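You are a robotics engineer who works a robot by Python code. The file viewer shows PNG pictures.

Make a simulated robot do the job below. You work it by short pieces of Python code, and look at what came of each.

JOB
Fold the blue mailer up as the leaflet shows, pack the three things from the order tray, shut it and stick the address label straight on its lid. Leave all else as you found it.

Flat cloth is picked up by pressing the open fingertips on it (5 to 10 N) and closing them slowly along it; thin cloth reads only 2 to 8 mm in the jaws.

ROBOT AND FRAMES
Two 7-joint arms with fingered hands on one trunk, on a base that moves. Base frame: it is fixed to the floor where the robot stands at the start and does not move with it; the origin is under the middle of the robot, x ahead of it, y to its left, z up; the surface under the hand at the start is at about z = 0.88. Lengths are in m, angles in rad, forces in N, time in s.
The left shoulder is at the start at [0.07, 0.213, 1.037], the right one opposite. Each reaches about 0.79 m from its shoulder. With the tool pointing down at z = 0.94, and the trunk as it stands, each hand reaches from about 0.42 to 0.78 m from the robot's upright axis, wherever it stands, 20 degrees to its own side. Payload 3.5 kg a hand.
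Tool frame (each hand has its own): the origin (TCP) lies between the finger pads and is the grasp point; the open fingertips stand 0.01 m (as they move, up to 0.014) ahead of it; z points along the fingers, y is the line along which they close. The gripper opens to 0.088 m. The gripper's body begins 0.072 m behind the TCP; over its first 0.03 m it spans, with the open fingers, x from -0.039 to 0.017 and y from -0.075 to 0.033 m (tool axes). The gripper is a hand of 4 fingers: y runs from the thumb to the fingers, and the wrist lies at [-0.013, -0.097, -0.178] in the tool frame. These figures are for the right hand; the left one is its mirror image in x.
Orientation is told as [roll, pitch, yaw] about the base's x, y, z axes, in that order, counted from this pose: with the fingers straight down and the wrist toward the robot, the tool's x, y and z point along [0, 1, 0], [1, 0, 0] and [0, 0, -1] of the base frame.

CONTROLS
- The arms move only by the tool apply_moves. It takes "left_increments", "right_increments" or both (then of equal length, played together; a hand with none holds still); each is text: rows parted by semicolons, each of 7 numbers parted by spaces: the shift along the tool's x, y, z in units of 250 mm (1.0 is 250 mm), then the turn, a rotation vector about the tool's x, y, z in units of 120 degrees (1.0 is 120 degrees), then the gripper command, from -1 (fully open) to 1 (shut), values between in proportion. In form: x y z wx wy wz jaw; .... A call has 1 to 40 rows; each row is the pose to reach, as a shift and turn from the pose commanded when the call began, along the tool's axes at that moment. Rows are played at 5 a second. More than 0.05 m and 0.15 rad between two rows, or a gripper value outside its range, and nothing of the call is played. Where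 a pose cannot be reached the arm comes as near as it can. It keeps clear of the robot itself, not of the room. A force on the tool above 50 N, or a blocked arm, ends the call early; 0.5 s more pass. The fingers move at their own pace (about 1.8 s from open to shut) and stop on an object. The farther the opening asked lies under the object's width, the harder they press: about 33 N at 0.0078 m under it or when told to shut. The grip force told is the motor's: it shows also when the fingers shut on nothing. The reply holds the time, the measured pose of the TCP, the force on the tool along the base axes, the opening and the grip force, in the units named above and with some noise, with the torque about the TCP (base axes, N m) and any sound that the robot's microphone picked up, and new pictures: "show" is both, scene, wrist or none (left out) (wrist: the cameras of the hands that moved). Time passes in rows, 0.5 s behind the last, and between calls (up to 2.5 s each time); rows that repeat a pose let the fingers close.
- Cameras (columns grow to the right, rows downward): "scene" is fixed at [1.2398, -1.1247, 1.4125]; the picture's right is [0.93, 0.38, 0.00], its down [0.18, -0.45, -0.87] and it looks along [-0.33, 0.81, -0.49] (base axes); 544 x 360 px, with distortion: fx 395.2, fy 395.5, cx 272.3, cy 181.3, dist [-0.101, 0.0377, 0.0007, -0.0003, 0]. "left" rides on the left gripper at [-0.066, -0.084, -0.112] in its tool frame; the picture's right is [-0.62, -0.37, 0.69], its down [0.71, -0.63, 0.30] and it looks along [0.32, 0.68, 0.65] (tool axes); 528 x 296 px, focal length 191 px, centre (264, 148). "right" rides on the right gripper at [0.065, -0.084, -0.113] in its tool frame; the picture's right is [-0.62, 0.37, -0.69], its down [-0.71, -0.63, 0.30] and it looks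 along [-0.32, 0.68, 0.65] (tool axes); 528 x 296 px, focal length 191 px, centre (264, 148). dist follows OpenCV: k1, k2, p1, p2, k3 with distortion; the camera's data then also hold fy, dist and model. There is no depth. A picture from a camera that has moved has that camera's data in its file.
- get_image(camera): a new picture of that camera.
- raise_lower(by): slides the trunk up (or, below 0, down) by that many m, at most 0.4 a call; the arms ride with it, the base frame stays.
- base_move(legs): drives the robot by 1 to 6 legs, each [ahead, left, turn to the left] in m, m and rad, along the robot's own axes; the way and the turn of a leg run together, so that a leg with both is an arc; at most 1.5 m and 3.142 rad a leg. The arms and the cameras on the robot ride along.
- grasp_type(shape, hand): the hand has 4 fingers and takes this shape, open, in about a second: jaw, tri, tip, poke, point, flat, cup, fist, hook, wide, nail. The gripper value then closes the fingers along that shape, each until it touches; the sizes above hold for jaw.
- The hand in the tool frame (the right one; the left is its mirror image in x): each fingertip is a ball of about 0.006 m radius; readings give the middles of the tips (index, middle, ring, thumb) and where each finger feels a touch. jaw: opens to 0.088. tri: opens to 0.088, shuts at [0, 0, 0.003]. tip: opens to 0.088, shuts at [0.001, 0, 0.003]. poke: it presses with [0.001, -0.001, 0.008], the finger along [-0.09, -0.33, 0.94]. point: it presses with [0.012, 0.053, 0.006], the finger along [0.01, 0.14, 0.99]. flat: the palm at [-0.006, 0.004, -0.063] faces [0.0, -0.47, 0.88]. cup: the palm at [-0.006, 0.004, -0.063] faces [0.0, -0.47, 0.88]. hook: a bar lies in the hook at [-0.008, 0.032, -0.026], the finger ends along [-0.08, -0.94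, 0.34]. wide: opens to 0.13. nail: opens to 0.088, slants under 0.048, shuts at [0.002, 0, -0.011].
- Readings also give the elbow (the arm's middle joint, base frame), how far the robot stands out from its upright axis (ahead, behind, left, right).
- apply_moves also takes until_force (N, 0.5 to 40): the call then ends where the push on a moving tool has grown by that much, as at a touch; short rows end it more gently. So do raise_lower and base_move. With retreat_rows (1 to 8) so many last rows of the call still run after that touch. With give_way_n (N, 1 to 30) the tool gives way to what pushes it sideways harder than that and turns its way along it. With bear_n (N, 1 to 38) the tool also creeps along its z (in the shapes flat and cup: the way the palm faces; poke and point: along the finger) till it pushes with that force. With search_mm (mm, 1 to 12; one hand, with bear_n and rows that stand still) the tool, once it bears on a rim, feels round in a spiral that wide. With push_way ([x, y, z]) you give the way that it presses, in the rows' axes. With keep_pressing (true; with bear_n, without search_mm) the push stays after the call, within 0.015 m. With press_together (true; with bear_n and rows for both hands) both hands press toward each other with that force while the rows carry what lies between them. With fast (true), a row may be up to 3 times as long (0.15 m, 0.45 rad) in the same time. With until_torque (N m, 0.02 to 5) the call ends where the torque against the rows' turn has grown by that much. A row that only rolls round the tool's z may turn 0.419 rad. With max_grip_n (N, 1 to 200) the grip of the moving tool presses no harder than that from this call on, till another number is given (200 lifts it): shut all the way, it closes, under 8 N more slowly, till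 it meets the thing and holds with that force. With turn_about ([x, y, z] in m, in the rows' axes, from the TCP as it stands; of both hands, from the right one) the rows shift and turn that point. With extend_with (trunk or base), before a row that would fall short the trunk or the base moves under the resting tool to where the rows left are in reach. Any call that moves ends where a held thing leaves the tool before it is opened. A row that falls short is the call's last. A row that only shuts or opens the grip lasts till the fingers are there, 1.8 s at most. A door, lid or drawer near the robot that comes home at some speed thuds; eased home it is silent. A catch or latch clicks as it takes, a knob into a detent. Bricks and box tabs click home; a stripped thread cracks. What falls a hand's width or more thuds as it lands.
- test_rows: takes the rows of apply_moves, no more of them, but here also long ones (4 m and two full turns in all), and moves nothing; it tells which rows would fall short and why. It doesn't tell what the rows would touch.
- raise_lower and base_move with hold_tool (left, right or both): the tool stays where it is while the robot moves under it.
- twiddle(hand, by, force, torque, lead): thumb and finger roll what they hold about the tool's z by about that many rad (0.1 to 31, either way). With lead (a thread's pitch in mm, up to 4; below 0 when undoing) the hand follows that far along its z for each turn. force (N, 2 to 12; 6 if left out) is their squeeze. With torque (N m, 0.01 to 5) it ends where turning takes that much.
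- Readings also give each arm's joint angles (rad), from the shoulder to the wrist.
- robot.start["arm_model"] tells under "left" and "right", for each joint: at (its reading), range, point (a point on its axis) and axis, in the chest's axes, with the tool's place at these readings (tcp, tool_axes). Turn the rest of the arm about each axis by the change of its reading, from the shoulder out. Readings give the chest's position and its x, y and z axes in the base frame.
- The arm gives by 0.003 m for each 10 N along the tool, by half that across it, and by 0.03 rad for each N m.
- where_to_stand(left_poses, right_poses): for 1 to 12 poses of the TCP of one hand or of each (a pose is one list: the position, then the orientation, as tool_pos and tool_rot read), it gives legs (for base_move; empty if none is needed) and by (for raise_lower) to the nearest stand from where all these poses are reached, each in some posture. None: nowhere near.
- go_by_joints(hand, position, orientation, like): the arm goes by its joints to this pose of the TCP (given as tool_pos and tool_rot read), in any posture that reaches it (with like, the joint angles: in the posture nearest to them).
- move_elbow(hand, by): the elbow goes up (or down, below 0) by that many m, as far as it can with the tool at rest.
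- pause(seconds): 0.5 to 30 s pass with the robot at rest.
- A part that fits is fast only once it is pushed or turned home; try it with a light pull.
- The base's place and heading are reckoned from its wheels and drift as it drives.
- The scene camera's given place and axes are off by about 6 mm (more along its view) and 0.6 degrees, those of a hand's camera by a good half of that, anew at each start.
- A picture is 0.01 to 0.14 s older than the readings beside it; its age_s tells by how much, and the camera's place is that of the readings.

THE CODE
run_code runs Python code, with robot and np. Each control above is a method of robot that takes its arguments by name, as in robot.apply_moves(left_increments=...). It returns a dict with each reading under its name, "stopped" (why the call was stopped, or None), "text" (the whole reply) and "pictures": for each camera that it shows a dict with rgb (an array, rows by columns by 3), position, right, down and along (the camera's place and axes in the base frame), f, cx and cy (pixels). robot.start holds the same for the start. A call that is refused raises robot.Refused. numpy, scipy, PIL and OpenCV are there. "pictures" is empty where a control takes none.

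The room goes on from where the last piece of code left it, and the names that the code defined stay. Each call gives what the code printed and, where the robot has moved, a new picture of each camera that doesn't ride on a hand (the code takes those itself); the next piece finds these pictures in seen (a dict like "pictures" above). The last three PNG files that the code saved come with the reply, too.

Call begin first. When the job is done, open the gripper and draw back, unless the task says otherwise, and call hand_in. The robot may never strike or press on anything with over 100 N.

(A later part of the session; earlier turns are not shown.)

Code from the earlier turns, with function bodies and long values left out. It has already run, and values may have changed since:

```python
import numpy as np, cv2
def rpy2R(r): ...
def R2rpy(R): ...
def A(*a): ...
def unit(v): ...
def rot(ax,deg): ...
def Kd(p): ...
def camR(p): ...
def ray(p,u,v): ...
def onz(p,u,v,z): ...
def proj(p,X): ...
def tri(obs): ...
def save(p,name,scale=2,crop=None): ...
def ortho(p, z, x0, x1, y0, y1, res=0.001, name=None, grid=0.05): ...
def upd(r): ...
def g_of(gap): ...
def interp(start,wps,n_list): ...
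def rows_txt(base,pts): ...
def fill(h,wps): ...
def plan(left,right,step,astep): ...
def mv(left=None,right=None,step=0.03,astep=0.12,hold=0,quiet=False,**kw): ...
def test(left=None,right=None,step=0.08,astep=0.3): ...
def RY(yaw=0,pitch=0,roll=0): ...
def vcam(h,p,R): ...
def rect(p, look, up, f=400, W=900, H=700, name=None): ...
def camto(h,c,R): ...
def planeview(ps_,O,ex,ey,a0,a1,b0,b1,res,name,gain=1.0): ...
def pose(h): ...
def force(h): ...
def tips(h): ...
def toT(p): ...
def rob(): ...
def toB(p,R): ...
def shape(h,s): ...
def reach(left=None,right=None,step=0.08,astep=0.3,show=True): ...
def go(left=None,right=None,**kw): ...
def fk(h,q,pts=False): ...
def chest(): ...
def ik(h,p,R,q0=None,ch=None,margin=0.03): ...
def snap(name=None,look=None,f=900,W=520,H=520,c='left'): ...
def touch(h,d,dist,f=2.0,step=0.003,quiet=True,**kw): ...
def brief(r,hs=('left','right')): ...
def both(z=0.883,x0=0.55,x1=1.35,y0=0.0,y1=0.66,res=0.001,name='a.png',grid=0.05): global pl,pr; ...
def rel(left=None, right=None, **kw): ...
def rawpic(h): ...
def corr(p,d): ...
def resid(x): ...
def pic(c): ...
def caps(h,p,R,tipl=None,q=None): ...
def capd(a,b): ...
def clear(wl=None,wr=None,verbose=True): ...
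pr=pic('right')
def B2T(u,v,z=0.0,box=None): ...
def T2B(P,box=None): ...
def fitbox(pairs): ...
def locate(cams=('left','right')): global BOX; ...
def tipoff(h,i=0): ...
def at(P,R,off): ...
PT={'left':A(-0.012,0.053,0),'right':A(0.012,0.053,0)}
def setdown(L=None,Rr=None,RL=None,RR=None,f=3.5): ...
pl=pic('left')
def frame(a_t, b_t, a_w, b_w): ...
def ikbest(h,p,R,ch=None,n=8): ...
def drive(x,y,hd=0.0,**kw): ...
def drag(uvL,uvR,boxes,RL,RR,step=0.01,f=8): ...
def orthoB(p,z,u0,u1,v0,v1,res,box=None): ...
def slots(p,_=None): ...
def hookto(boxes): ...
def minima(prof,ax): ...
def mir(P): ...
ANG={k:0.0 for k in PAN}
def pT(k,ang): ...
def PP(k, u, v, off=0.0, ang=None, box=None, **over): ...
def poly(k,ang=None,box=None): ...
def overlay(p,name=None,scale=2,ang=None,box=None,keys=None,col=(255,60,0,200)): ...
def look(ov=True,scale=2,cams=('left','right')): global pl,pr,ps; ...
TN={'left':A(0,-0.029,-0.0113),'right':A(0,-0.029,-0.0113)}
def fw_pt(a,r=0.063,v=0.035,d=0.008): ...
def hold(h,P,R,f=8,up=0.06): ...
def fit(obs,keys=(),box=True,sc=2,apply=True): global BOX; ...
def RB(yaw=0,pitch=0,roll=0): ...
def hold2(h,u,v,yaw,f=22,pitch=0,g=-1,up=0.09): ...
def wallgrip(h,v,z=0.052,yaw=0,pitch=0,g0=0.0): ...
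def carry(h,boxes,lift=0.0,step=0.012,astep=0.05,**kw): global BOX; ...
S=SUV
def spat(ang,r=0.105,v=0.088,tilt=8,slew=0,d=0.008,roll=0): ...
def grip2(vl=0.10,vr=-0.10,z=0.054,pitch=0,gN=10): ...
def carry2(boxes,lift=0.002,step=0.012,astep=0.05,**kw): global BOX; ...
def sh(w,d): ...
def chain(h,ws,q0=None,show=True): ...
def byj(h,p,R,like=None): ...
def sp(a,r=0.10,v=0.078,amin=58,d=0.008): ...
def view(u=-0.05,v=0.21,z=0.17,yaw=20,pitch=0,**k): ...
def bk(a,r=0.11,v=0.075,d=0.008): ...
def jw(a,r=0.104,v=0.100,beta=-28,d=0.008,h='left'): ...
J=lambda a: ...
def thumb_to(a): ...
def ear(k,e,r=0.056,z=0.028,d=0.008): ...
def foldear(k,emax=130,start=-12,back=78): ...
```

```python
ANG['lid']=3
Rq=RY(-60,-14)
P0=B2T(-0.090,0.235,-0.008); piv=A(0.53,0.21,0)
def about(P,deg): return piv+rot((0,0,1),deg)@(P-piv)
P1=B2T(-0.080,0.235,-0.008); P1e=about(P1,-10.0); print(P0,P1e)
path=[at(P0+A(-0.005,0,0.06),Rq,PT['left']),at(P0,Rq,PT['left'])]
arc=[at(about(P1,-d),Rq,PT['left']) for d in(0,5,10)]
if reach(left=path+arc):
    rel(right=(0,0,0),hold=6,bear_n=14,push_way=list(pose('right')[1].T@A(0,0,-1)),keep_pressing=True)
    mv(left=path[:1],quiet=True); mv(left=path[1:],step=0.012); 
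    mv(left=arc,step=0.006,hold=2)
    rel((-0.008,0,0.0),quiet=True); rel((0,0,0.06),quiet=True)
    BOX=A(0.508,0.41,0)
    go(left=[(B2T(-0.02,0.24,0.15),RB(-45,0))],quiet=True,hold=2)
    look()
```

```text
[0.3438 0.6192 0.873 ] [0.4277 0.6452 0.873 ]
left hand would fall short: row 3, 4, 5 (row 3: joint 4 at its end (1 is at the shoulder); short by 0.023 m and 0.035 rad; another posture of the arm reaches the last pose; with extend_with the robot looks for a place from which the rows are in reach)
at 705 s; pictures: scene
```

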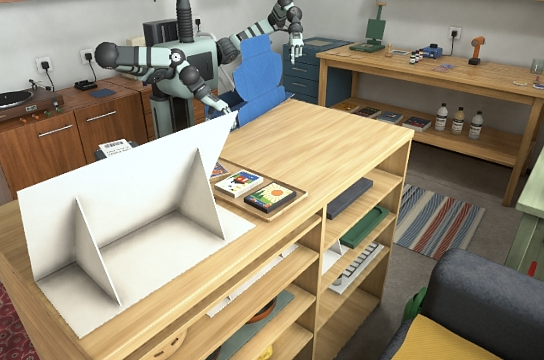

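```python
for Rq in[RY(-72,-4),RY(-78,-2),RY(-60,5)]:
    path=[at(P0+A(-0.002,0,0.06),Rq,PT['left']),at(P0,Rq,PT['left'])]
    arc=[at(about(P1,-d),Rq,PT['left']) for d in(0,5,10)]
    if reach(left=path+arc):
        rel(right=(0,0,0),hold=6,bear_n=14,push_way=list(pose('right')[1].T@A(0,0,-1)),keep_pressing=True)
        mv(left=path[:1],quiet=True); mv(left=path[1:],step=0.012); 
        mv(left=arc,step=0.006,hold=2)
        rel((-0.008,0,0.0),quiet=True); rel((0,0,0.06),quiet=True)
        BOX=A(0.508,0.41,0)
        go(left=[(B2T(-0.02,0.24,0.15),RB(-45,0))],quiet=True,hold=2)
        look(); break
```

```text
t=708.5 stop=None
  right p=[0.5215 0.198  0.8911] rpy=[-0.1 -1.5 22.4] F=[ 3.  -1.1 14.1] gap=0.0763 g=0.1
  | right_touch: [-, [-0.0082, 0.0513, 0.0094], -, [0.005, -0.0506, 0.0079]]
t=712.7 stop=None
  left p=[0.3399 0.6728 0.8675] rpy=[ -0.1  -3.9 -72. ] F=[ 0.3 -0.4  0.5] gap=0.0000 g=0.0
  | right_touch: [-, [-0.008, 0.053, 0.0093], -, [0.0041, -0.0507, 0.0071]]
t=716.8 stop=None
  left p=[0.4209 0.6986 0.8686] rpy=[ -0.2  -4.1 -72.1] F=[-0.8 -0.  -1.2] gap=0.0000 g=0.0
  | left_touch: [[-0.0075, 0.0523, -0.0065], -, -, -]
  | right_touch: [-, [-0.0078, 0.0522, 0.0103], -, [0.0037, -0.0506, 0.0071]]
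at 721 s; pictures: scene, left.png, right.png
```

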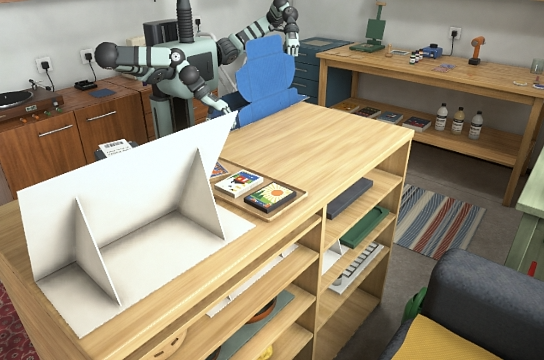

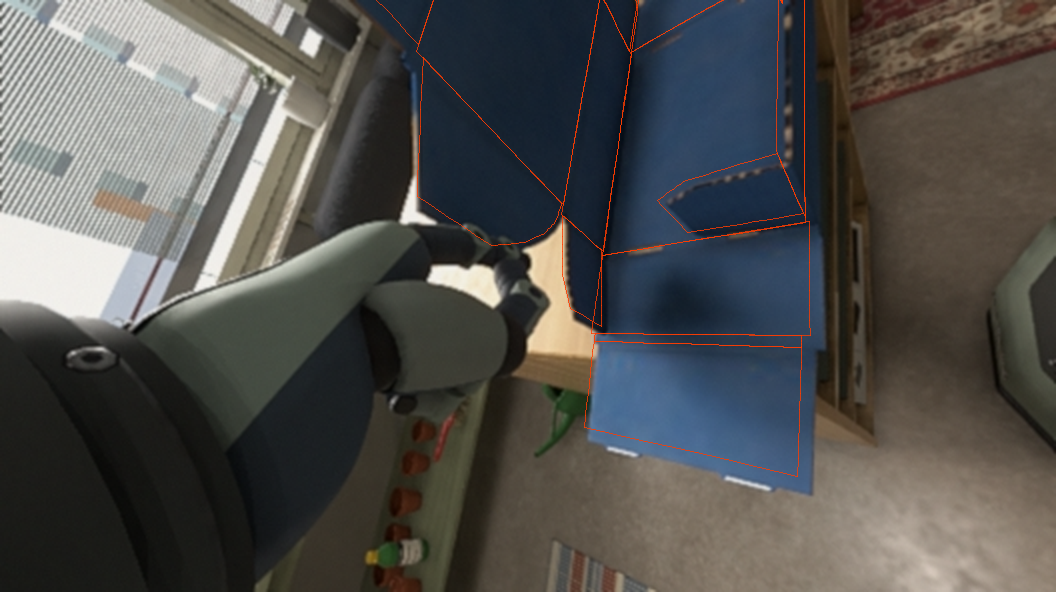

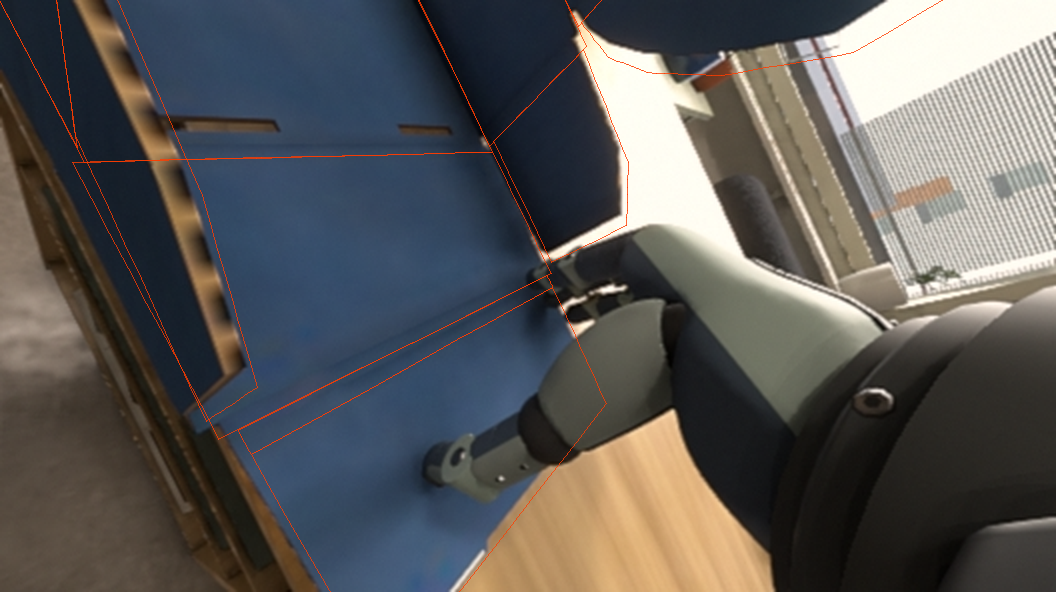

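```python
fit([(pl,'iL',0.071,0.268,588,441),(pl,'iL',-0.071,0.268,813,494),(pl,'floor',*S[1],645,250),(pl,'floor',*S[3],664,42),(pl,'sL',-0.077,0.191,824,350),(pl,'eFL',-0.147,0.1143,788,166),(pl,'eFL',-0.131,0.186,664,205),(pl,'eBL',0.081,0.186,606,334),(pl,'eBL',0.131,0.186,575,318),(pl,'B',0.149,0.1143,565,216),(pl,'wL',0.274,0.172,417,208),
(pr,'floor',*S[3],425,130),(pr,'eBR',0.131,-0.186,620,214),(pr,'eBR',0.081,-0.186,546,254)],['F','B','lid','eFL','eBL'])
rel(right=(0,0,0),hold=6,bear_n=26,push_way=list(pose('right')[1].T@A(0,0,-1)),keep_pressing=True,quiet=True)
Rq=RB(-35,-28)
def trim(a,a0=108):
    go(left=[at(bk(a0)+A(-0.02,0.03,0.06),Rq,PT['left']),at(bk(a0),Rq,PT['left'])],quiet=True)
    go(left=[at(bk(x),Rq,PT['left']) for x in np.linspace(a0,a,4)[1:]],step=0.005,hold=3)
    go(left=[at(bk(a0),Rq,PT['left']),at(bk(a0)+A(-0.02,0.03,0.06),Rq,PT['left'])],quiet=True,step=0.015)
trim(83)
def sideview(h='left'):
    s=1 if h=='left' else -1
    go(**{h:[(B2T(0.0,0.24*s,0.15),RB(-55*s,0))]},quiet=True,hold=2)
sideview(); ANG['B']=87; ANG['lid']=1; look(cams=('left',))
```

```text
box [0.5037 0.4166 0.4611] {'F': np.float64(89.8), 'B': np.float64(97.1), 'lid': np.float64(3.0), 'eFL': np.float64(92.2), 'eBL': np.float64(8.5)} res [ 0.8 -1.3 -0.2 -1.  -0.2 -0.3  1.2 -0.1 -0.5 -1.8 -0.3 -2.7 -0.  -0.  -0.   0.2  0.  -0.1 -0.2  2.7 -0.1 -0.6 -0.2 -1.2 -1.1 -1.4 -1.3 -1. ]
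t=730.7 stop=None
  left p=[0.5527 0.5314 0.9649] rpy=[  0.1 -27.9 -34.5] F=[-0.6  0.5  0.2] gap=0.0000 g=0.1
  | left_touch: [[-0.0092, 0.0583, 0.0044], -, -, -]
  | right_touch: [-, [-0.0079, 0.0528, 0.0109], -, [0.0039, -0.0505, 0.0059]]
at 735 s; pictures: scene, left.png
```

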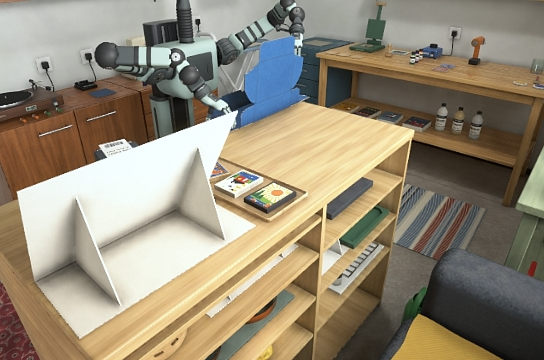

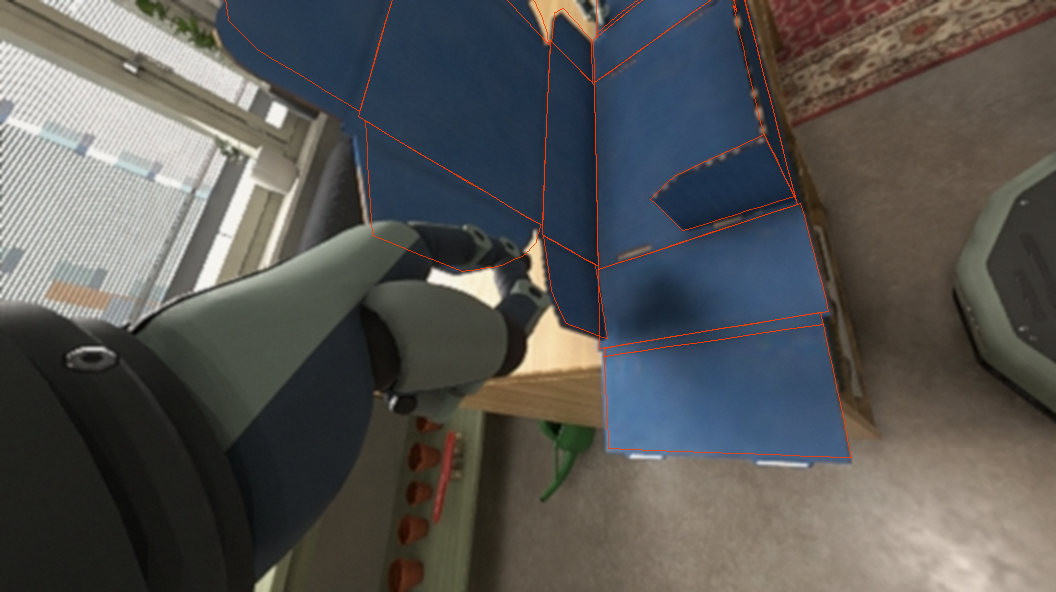

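```python
ANG['B']=85; ANG['lid']=1
def ear(k,e,r=0.056,z=0.024,d=0.008):
    h='left' if k[2]=='L' else 'right'; s=1 if h=='left' else -1
    u=(-0.075-z) if k[1]=='F' else (0.077+z)
    P=PP(k,u,s*(0.1143+r),-d,**{k:e}); P[2]=0.882+z
    yaw=-78 if k[1]=='F' else np.interp(e,[40,130],[-90,-68])
    return at(P,RB(s*yaw,-30),PT[h])
def ear1(k,start=-10,to=50):
    h='left' if k[2]=='L' else 'right'; s=1 if h=='left' else -1
    ev=unit(B2T(0,1)-B2T(0,0))*s
    pre=[sh(ear(k,start),ev*0.05+A(0,0,0.07)),sh(ear(k,start),ev*0.04),ear(k,start)]
    if not reach(**{h:pre+[ear(k,e) for e in(20,60,100,130)]}): raise Exception('reach')
    mv(**{h:pre[:1]},quiet=True); mv(**{h:pre[1:]},step=0.015,quiet=True)
    r=mv(**{h:[ear(k,e) for e in np.linspace(start,to,5)[1:]]},step=0.005,hold=4,until_force=3.5)
    ANG[k]=to; overlay(pic(h),'a.png'); return r
def ear2(k,emax=130,back=78):
    h='left' if k[2]=='L' else 'right'; s=1 if h=='left' else -1
    ev=unit(B2T(0,1)-B2T(0,0))*s
    mv(**{h:[ear(k,e) for e in np.linspace(ANG[k],emax,6)[1:]]},step=0.007,hold=4)
    ANG[k]=emax; overlay(pic(h),'b.png')
    mv(**{h:[ear(k,e) for e in(110,90,back)]+[sh(ear(k,back),ev*0.06+A(0,0,0.05))]},step=0.012,quiet=True)
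    ANG[k]=90
ear1('eBL',start=-4);
```

```text
t=744.4 stop=None
  left p=[0.553  0.622  0.8794] rpy=[ -0.1 -30.3 -87.1] F=[2.2 0.9 0.2] gap=0.0803 g=0.1
  | left_touch: [[-0.0155, 0.0571, 0.0038], -, -, -]
  | right_touch: [-, [-0.0082, 0.0531, 0.0086], -, [0.005, -0.0529, 0.0063]]
at 745 s; pictures: scene, a.png
```

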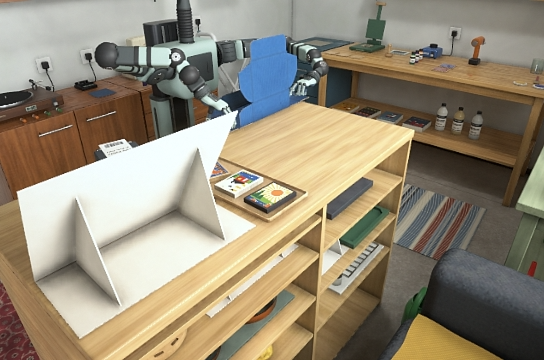

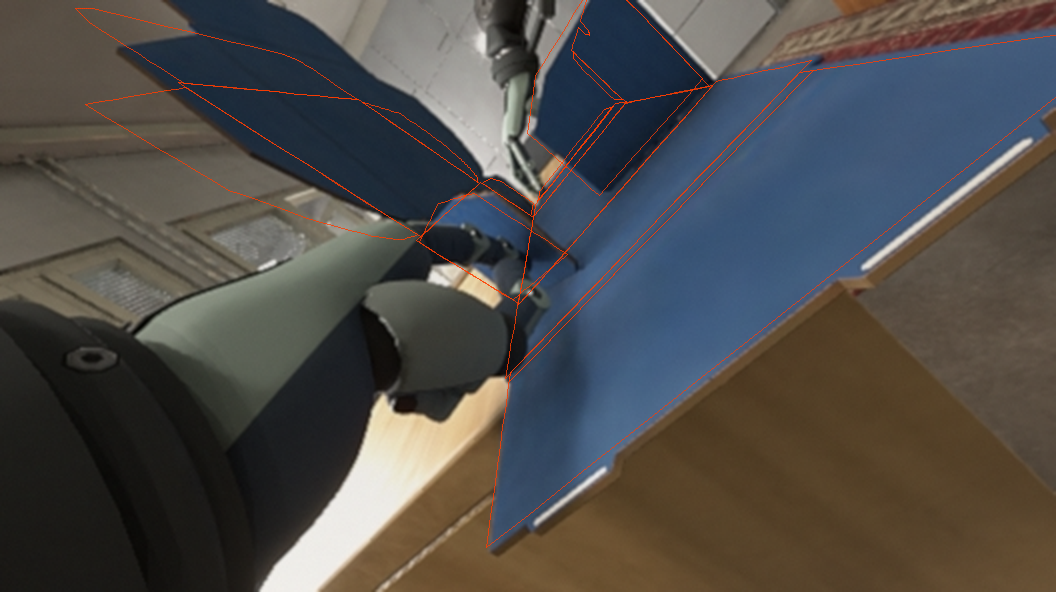

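```python
ear2('eBL',130)
sideview(); look(cams=('left',))
```

```text
t=751.5 stop=None
  left p=[0.5275 0.5469 0.8791] rpy=[  0.6 -30.1 -67.8] F=[-0.6  1.4  1.1] gap=0.0803 g=0.1
  | left_touch: [[-0.0087, 0.0575, 0.0038], -, -, -]
  | right_touch: [-, [-0.0079, 0.0535, 0.009], -, [0.0038, -0.0522, 0.007]]
at 757 s; pictures: scene, b.png, left.png
```

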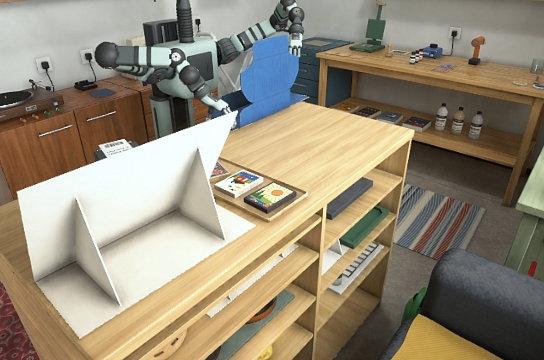

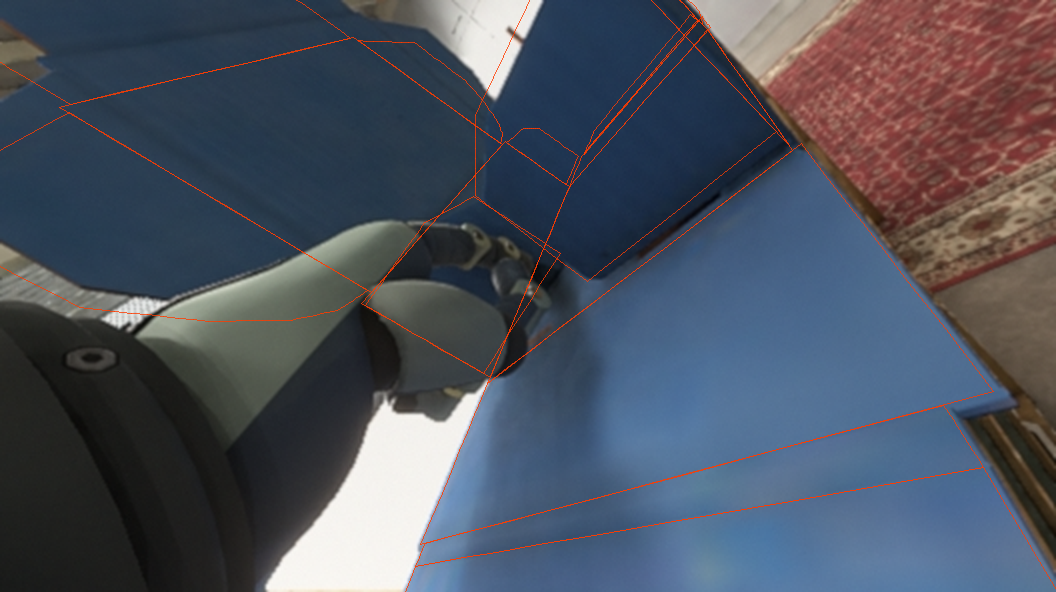

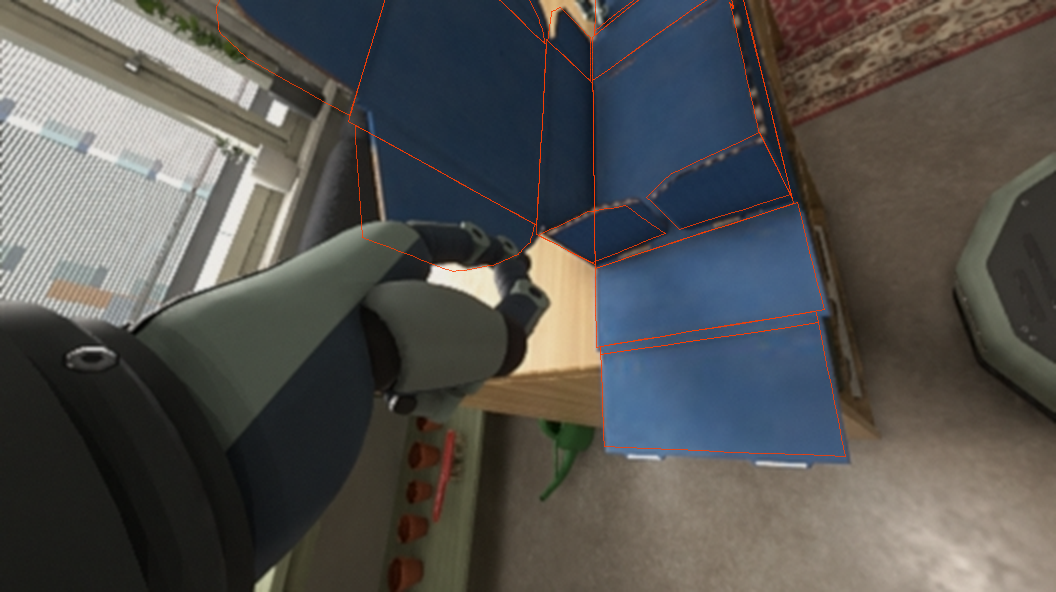

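```python
ANG['B']=89; ANG['lid']=1; ANG['eBL']=92
shape('left','jaw')
go(left=[(B2T(-0.012,0.15,0.14),RB(-70,0))],quiet=True)
hold2('left',-0.012,0.028,-72,f=24,up=0.12)
rel(right=(0,0,0.10),quiet=True,step=0.02)
shape('right','point')
sideview('right'); look(cams=('right',))
```

```text
t=768.9 stop=None
  left p=[0.4929 0.4444 0.8909] rpy=[  0.7  -1.8 -71. ] F=[-2.2  7.3 23.9] gap=0.0802 g=0.0
  | left_touch: [-, [0.007, 0.0538, 0.0101], -, [-0.0015, -0.0536, 0.0057]]
  | right_touch: [-, [-0.008, 0.0528, 0.0083], -, [0.0033, -0.052, 0.0077]]
at 775 s; pictures: scene, right.png
```

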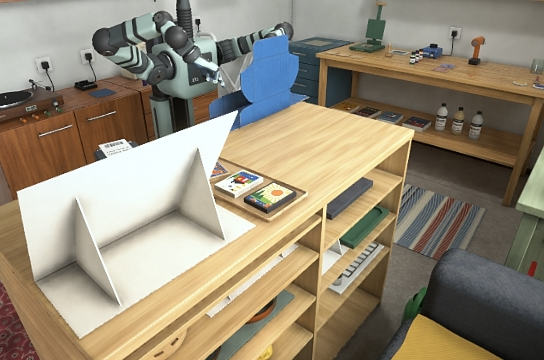

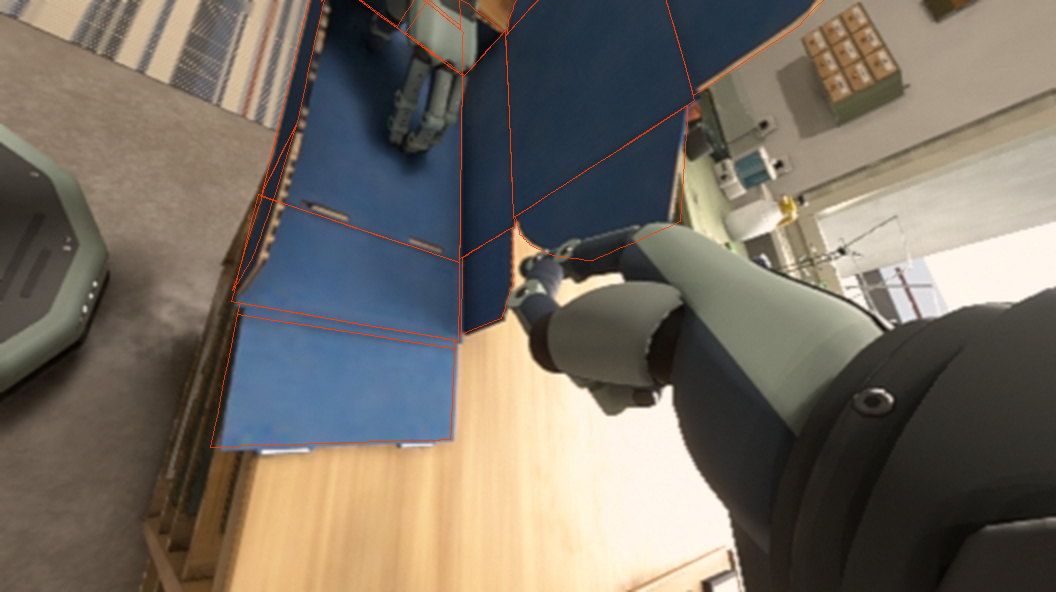

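```python
ANG['eFR']=0
r=ear1('eFR',start=-12)
if not r['stopped']:
    ear2('eFR',131); sideview('right'); look(cams=('right',))
```

```text
t=786.0 stop=None
  right p=[0.4703 0.2121 0.8799] rpy=[ -0.3 -30.   78.7] F=[-0.4 -1.3 -0.1] gap=0.0000 g=0.0
  | left_touch: [-, [0.0071, 0.0523, 0.0087], -, [-0.0034, -0.0548, 0.0059]]
  | right_touch: [[0.0086, 0.0579, 0.0037], -, -, -]
t=790.9 stop=None
  right p=[0.4802 0.2857 0.8782] rpy=[ -0.1 -29.9  78.6] F=[ 0.4 -0.3  0.4] gap=0.0805 g=0.0
  | left_touch: [-, [0.0067, 0.0518, 0.0093], -, [-0.0033, -0.0547, 0.006]]
  | right_touch: [[0.0147, 0.0559, 0.0041], -, -, -]
at 796 s; pictures: scene, a.png, b.png, right.png
```

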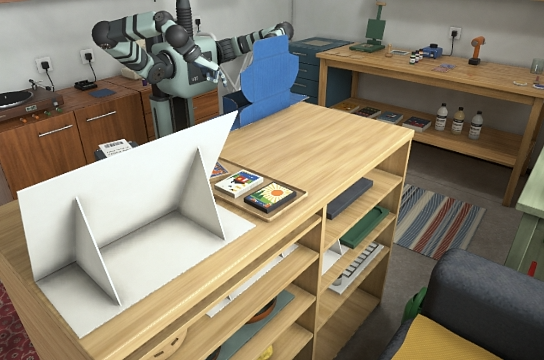

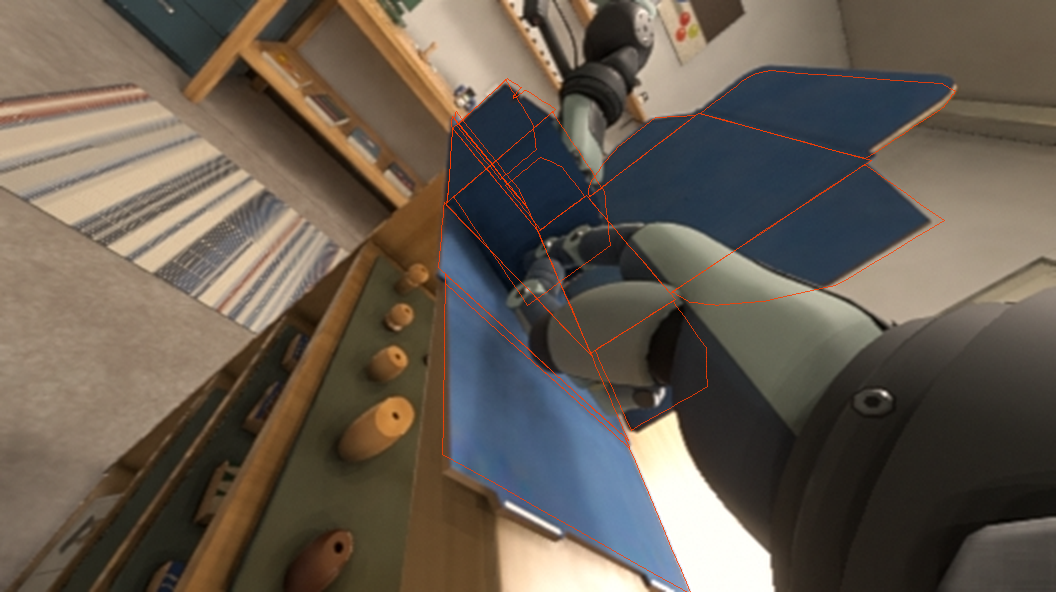

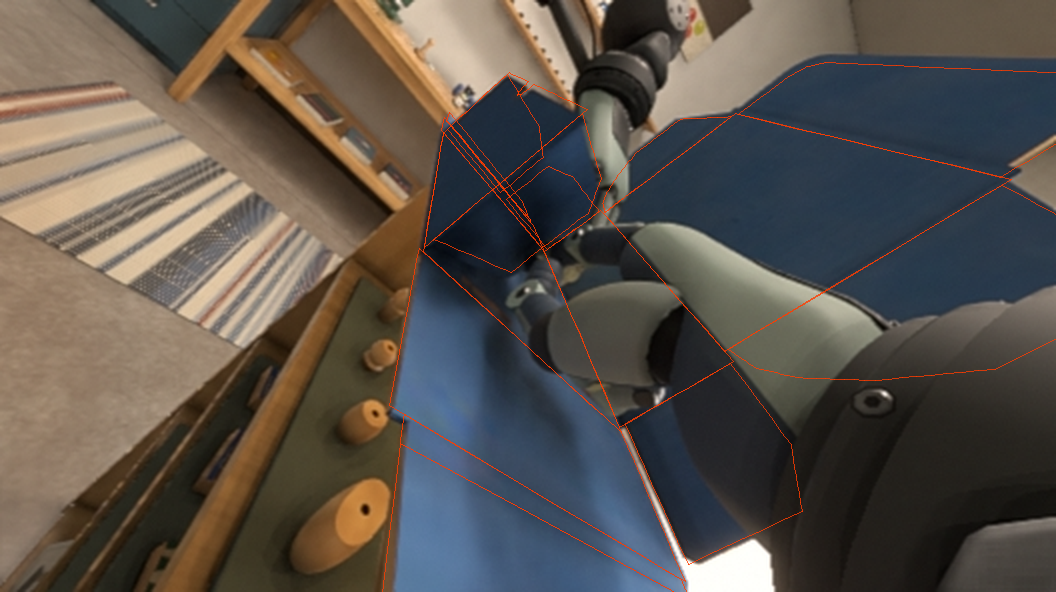

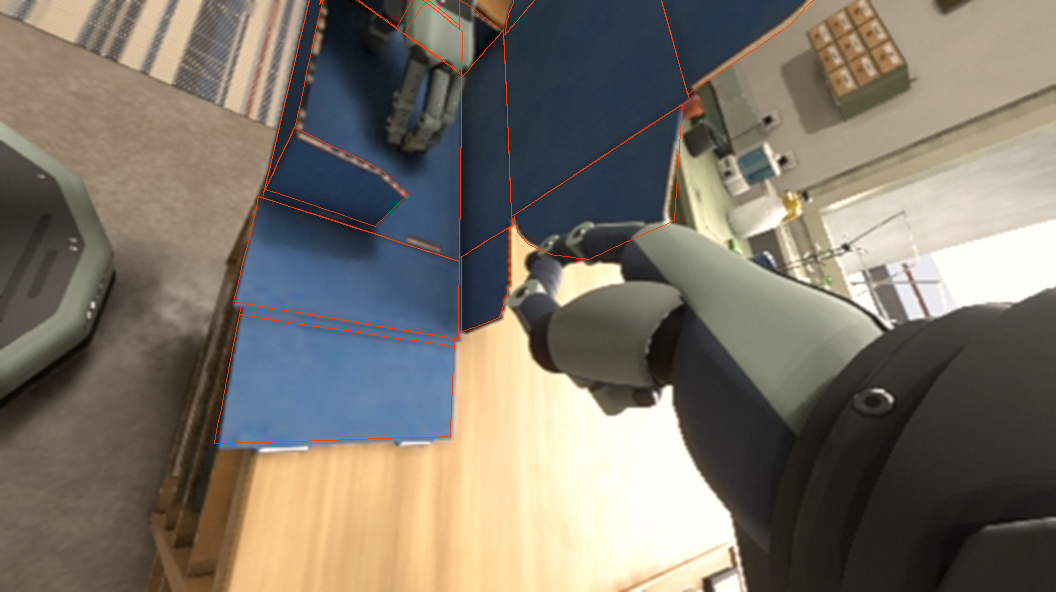

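```python
r=ear1('eBR',start=-10)
if not r['stopped']:
    ear2('eBR',130); sideview('right'); look(cams=('right',))
```

```text
t=806.0 stop=None
  right p=[0.5552 0.2151 0.8786] rpy=[  0.  -30.1  87.8] F=[ 1.  -0.7 -0.1] gap=0.0001 g=0.1
  | left_touch: [-, [0.0073, 0.0522, 0.0097], -, [-0.0027, -0.0542, 0.0061]]
  | right_touch: [[0.016, 0.0562, 0.0043], -, -, -]
t=810.9 stop=None
  right p=[0.5292 0.286  0.8789] rpy=[  0.1 -30.3  68.4] F=[-0.9 -0.5  0.1] gap=0.0001 g=0.0
  | left_touch: [-, [0.0066, 0.0531, 0.0096], -, [-0.0037, -0.054, 0.0061]]
  | right_touch: [[0.0094, 0.0581, 0.0054], -, -, -]
at 817 s; pictures: scene, a.png, b.png, right.png
```

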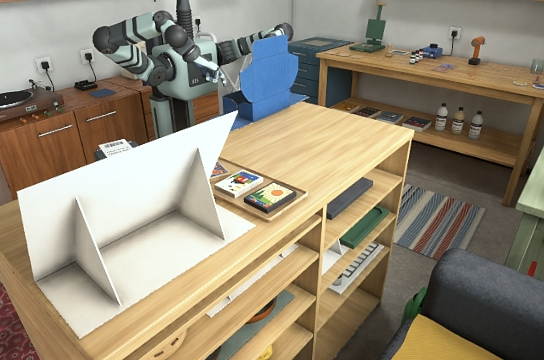

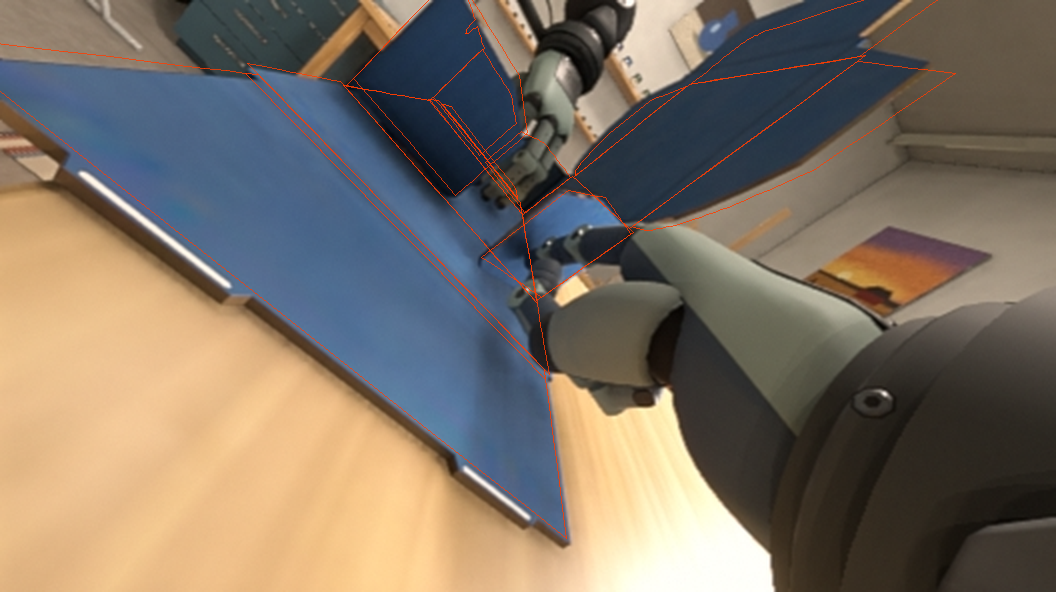

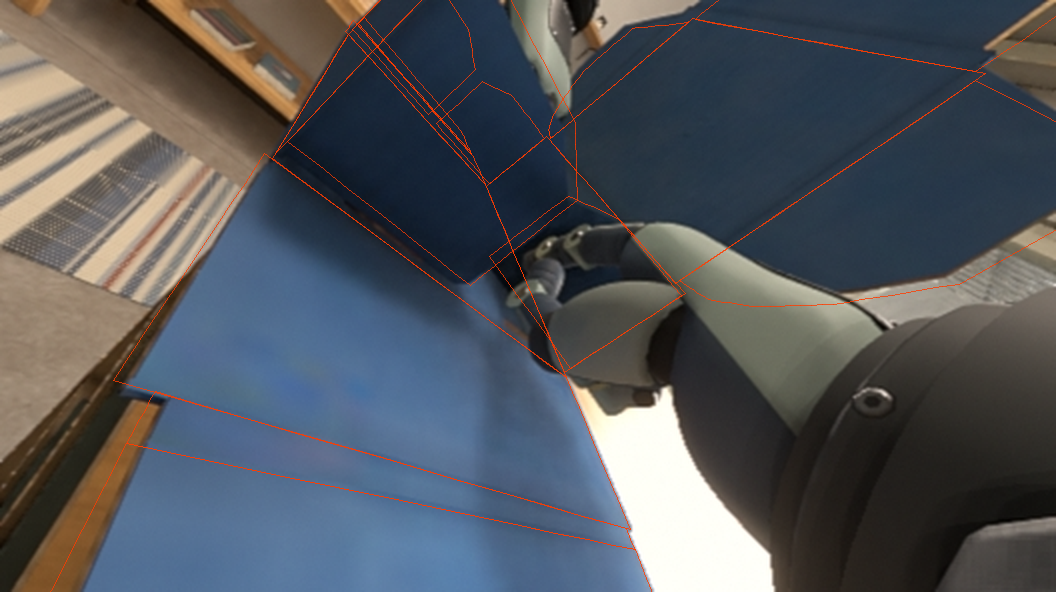

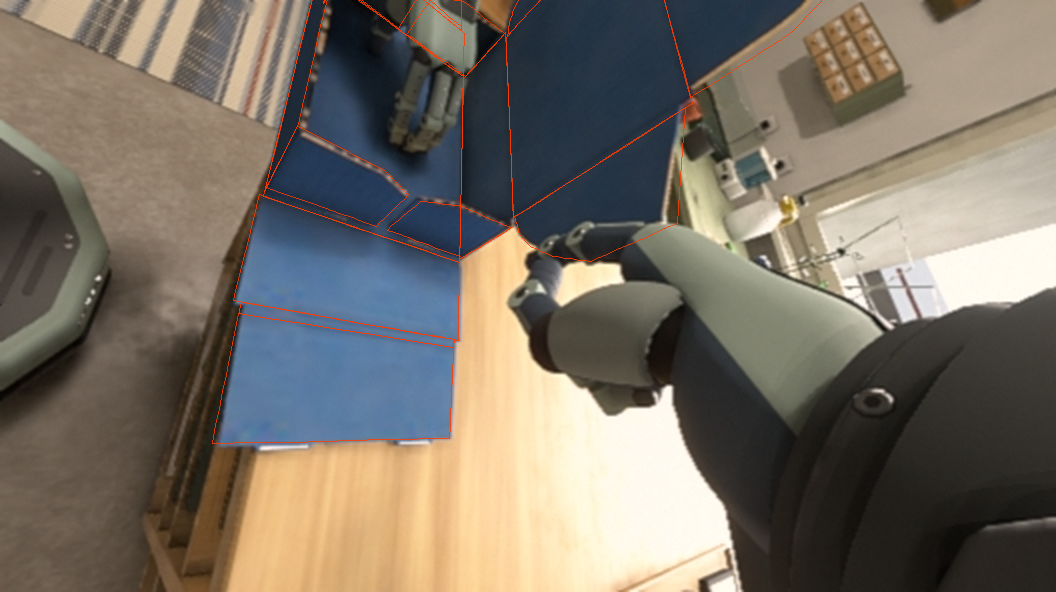

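```python
Rq=RB(40,-28)
wp=lambda du: at(B2T(0.077-0.008+du,-0.150,0.16),Rq,PT['right'])
go(right=[sh(wp(-0.03),A(-0.01,-0.02,0.0)),wp(-0.02)],quiet=True)
go(right=[wp(0.020)],step=0.005,hold=3)
go(right=[wp(-0.03)],step=0.012,quiet=True)
rel(left=(0,0,0.13),quiet=True,step=0.02)
go(left=[(B2T(-0.02,0.24,0.16),RB(-45,0))],right=[(B2T(-0.02,-0.24,0.16),RB(45,0))],quiet=True)
shape('right','nail')
drive(-0.03,0.42)
go(left=[(B2T(0,0.24,0.15),RB(-55,0))],right=[(B2T(0,-0.24,0.15),RB(55,0),0.0)],quiet=True,hold=2)
ANG['B']=86; look()
```

```text
t=822.8 stop=None
  right p=[0.5659 0.2293 1.0183] rpy=[  0.3 -28.1  40.5] F=[ 1.  -0.8  0.8] gap=0.0807 g=0.0
  | left_touch: [-, [0.0072, 0.0533, 0.0103], -, [-0.004, -0.0527, 0.006]]
drive None [-0.0328  0.4203 -0.2179]
at 834 s; pictures: scene, left.png, right.png
```

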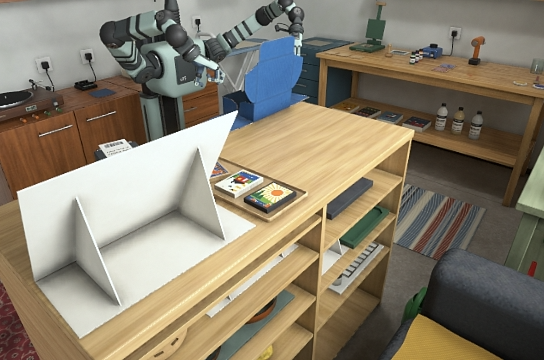

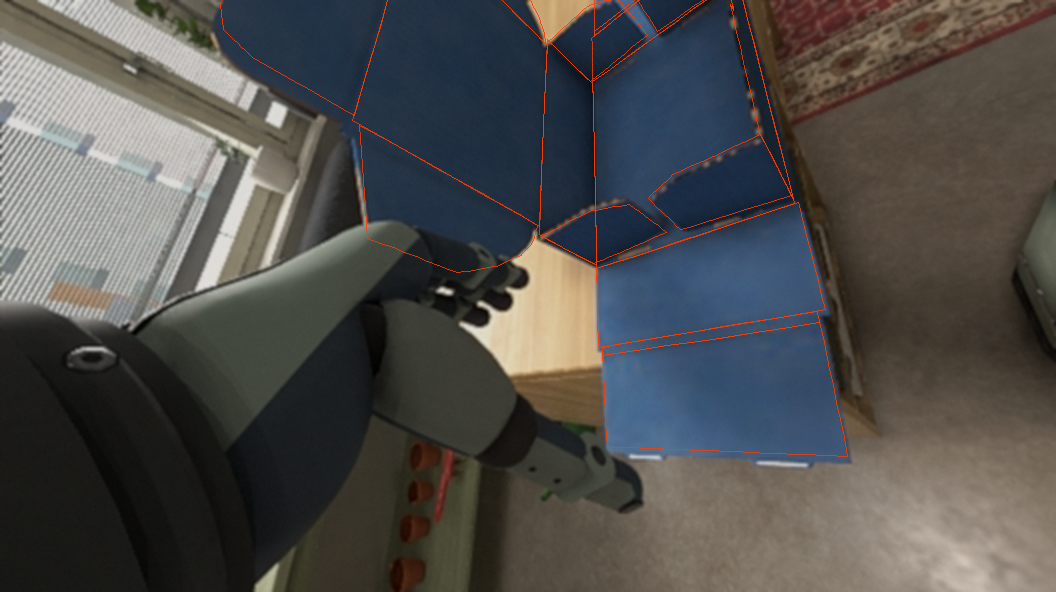

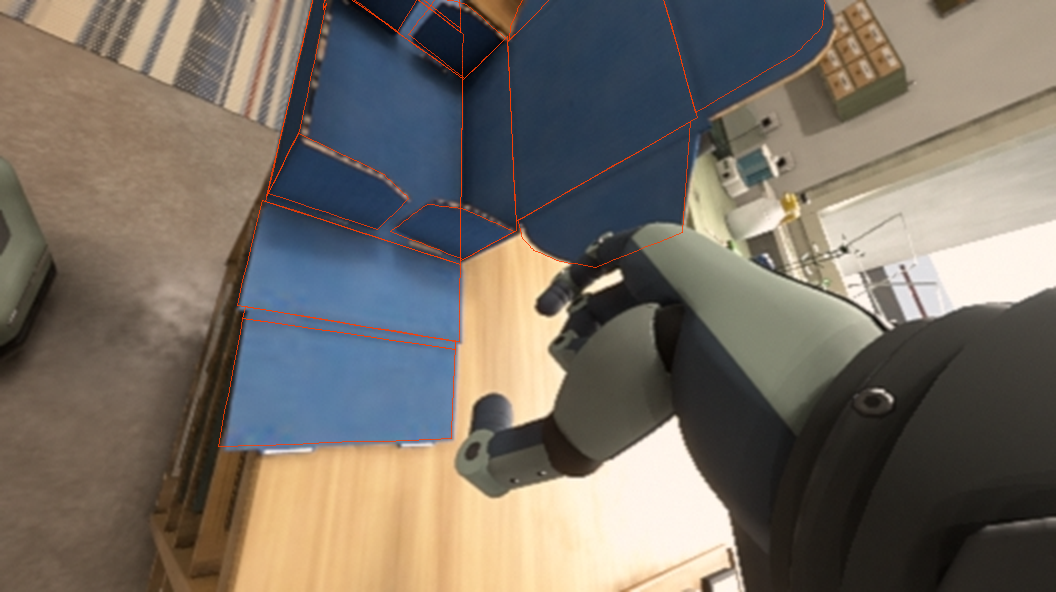

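```python
print('edge',onz(pr,250/2,457/2,0.881),onz(pr,231/2,575/2,0.881),'corner',onz(pr,224/2,448/2,0.883),T2B(onz(pr,224/2,448/2,0.883)))
ANG['B']=85; ANG['lid']=0; ANG['F']=90.5
def sidept(sd,s,fold,u=-0.060,d_=0.055,off=-0.008):
    sg=1 if sd=='L' else -1
    r1=min(fold,30)/2+max(0,min(fold,120)-30)*0.75; r1=min(r1,90)
    return PP('i'+sd,u,sg*(0.198+d_),off,**{'s'+sd:s,'r'+sd:r1,'i'+sd:fold-r1})
Rn=RB(45,-24)
tp=lambda s,f,**k: at(sidept('R',s,f,**k),Rn,TN['right'])
wl=(B2T(-0.005,0.042,0.011),RB(-78,0))
for s,f in[(0,0),(35,30),(90,30),(90,80)]: print(s,f,T2B(sidept('R',s,f)).round(3),clear(wl,tp(s,f),False))
P0=sidept('R',0,0,u=-0.063,off=-0.0095); print(P0)
pre=[at(P0+A(-0.025,0,0.05),Rn,TN['right']),at(P0+A(-0.022,0,0),Rn,TN['right'])]
if reach(right=pre+[at(P0,Rn,TN['right']),tp(35,30),tp(60,30),tp(90,30),tp(90,80)]):
    go(left=[(B2T(-0.012,0.15,0.14),RB(-70,0))],quiet=True)
    hold2('left',-0.005,0.040,-78,f=20,up=0.12)
    mv(right=pre,quiet=True,step=0.02)
    mv(right=[at(P0,Rn,TN['right'])],step=0.004,until_force=4,hold=2); print(tips('right')[3])
    look(cams=('right',))
```

```text
edge [0.4504 0.1419 0.881 ] [0.4524 0.088  0.881 ] corner [0.4378 0.1468 0.883 ] [-0.068  -0.2693  0.002 ]
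0 0 [-0.06  -0.253 -0.007] 0.19340236677513137
35 30 [-0.06  -0.213  0.095] 0.17399295577919044
90 30 [-0.06  -0.096  0.132] 0.08541425448171246
90 80 [-0.06  -0.06   0.096] 0.03589477070225214
[0.4427 0.1631 0.8725]
t=842.9 stop=None
  left p=[0.4975 0.4534 0.8904] rpy=[  0.4  -1.6 -78. ] F=[-3.2  5.1 20.6] gap=0.0813 g=0.1
  | left_touch: [-, [0.0067, 0.0529, 0.0097], -, [-0.0017, -0.0528, 0.0062]]
t=847.8 stop=None
  right p=[0.4632 0.1841 0.8737] rpy=[  0.1 -24.1  45.5] F=[-0.7  0.5  1.1] gap=0.0444 g=0.0
  | left_touch: [-, [0.0069, 0.0526, 0.0089], -, [-0.0024, -0.053, 0.0074]]
[0.4405 0.162  0.8718]
at 848 s; pictures: scene, right.png
```

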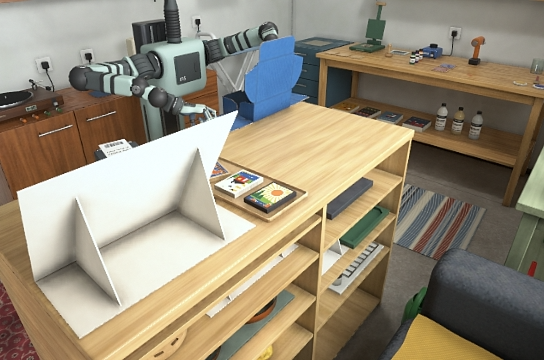

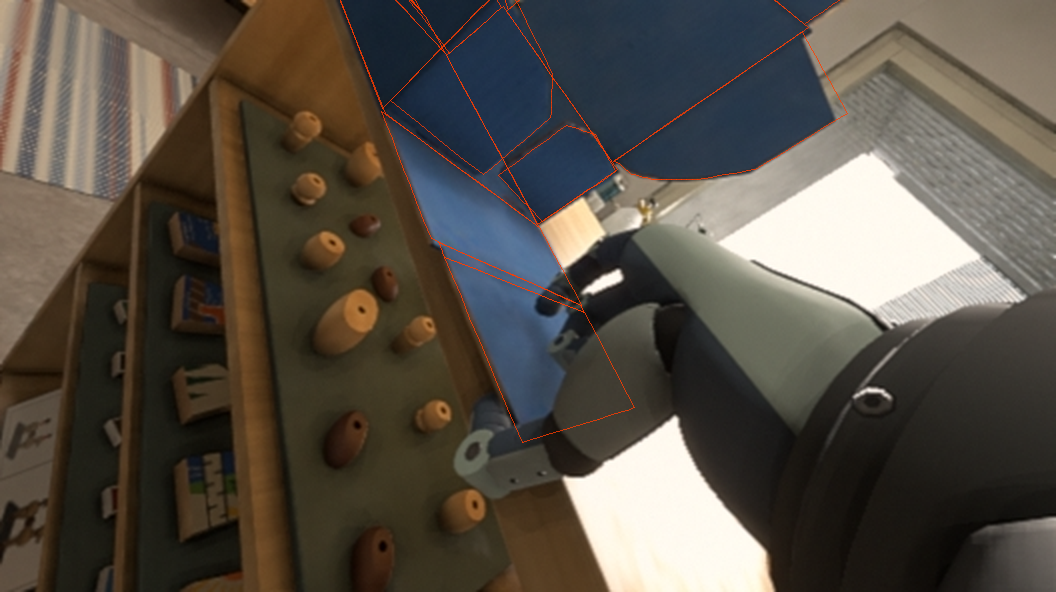

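```python
p,R=pose('right')
mv(right=[(p+A(0.003,0,0),R),(p+A(0.0035,0.0,0.014),R),(p+A(0.008,0.002,0.024),R)],step=0.003,quiet=True)
mv(right=[tp(15,15,u=-0.056),tp(25,22,u=-0.056),tp(35,30,u=-0.056)],step=0.008,hold=3)
ANG.update(sR=35,rR=15,iR=15); look(cams=('right',))
```

```text
t=855.6 stop=None
  right p=[0.4704 0.2278 0.9772] rpy=[  0.  -24.1  45.7] F=[ 0.1 -0.3 -1. ] gap=0.0448 g=0.0
  | left_touch: [-, [0.0074, 0.0534, 0.0086], -, [-0.0035, -0.0525, 0.0074]]
  | right_touch: [-, -, [-0.0233, -0.0049, -0.0264], [0.0036, -0.0251, -0.0128]]
at 856 s; pictures: scene, right.png
```

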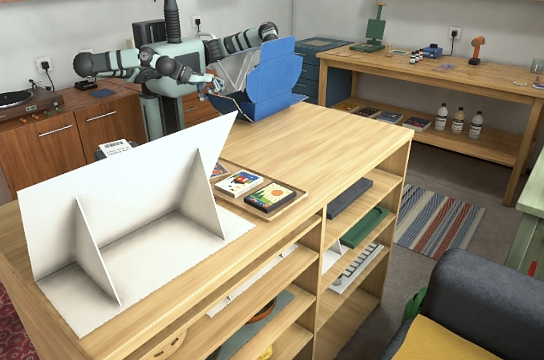

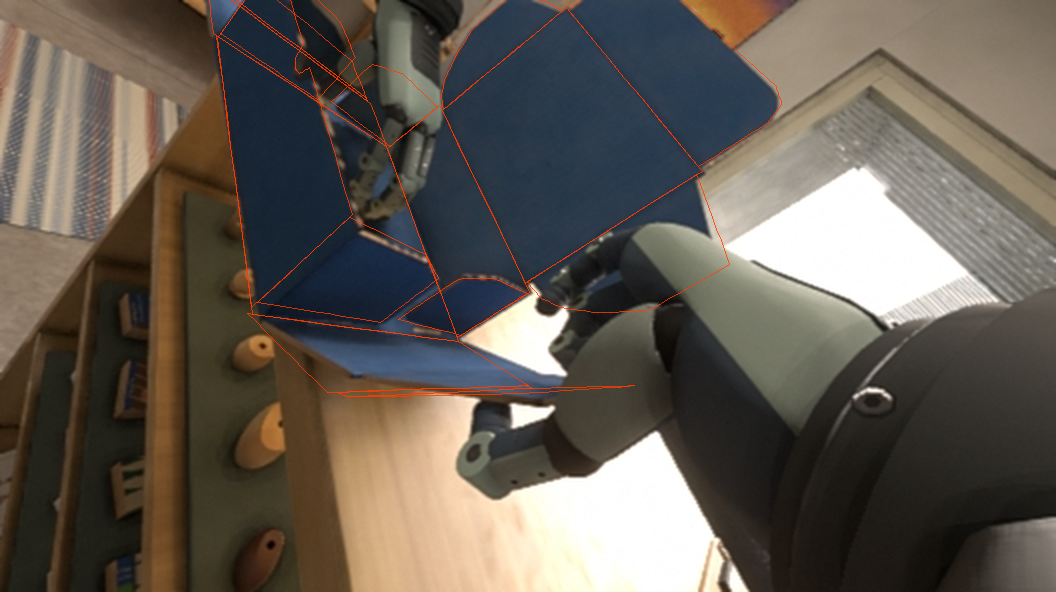

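```python
def tp(s,f,yaw,sd='R',pitch=-24,**k):
    h='right' if sd=='R' else 'left'; sg=1 if sd=='R' else -1
    return at(sidept(sd,s,f,**{**dict(u=-0.054,d_=0.058),**k}),RB(sg*yaw,pitch),TN[h])
go(right=[tp(50,15,55),tp(62,18,66),tp(75,20,72)],step=0.008,hold=2)
ANG.update(sR=75,rR=10,iR=10); overlay(pic('right'),'a.png')
go(right=[tp(83,20,72),tp(90,22,72)],step=0.006,hold=3)
ANG.update(sR=90,rR=11,iR=11); look(cams=('right','left'))
```

```text
t=861.3 stop=None
  right p=[0.46   0.3073 1.0189] rpy=[  0.1 -24.1  72.5] F=[ 0.  -0.4 -0.3] gap=0.0447 g=0.0
  | left_touch: [-, [0.0067, 0.0529, 0.0099], -, [-0.003, -0.0518, 0.0073]]
  | right_touch: [-, -, -, [0.0049, -0.0253, -0.0046]]
t=864.1 stop=None
  right p=[0.4613 0.3409 1.021 ] rpy=[  0.1 -24.1  72.5] F=[ 0.5 -1.2  0.2] gap=0.0437 g=0.1
  | left_touch: [-, [0.0071, 0.0521, 0.0082], -, [-0.004, -0.0513, 0.0068]]
  | right_touch: [-, -, -, [0.0049, -0.0263, -0.0051]]
at 865 s; pictures: scene, a.png, right.png, left.png
```

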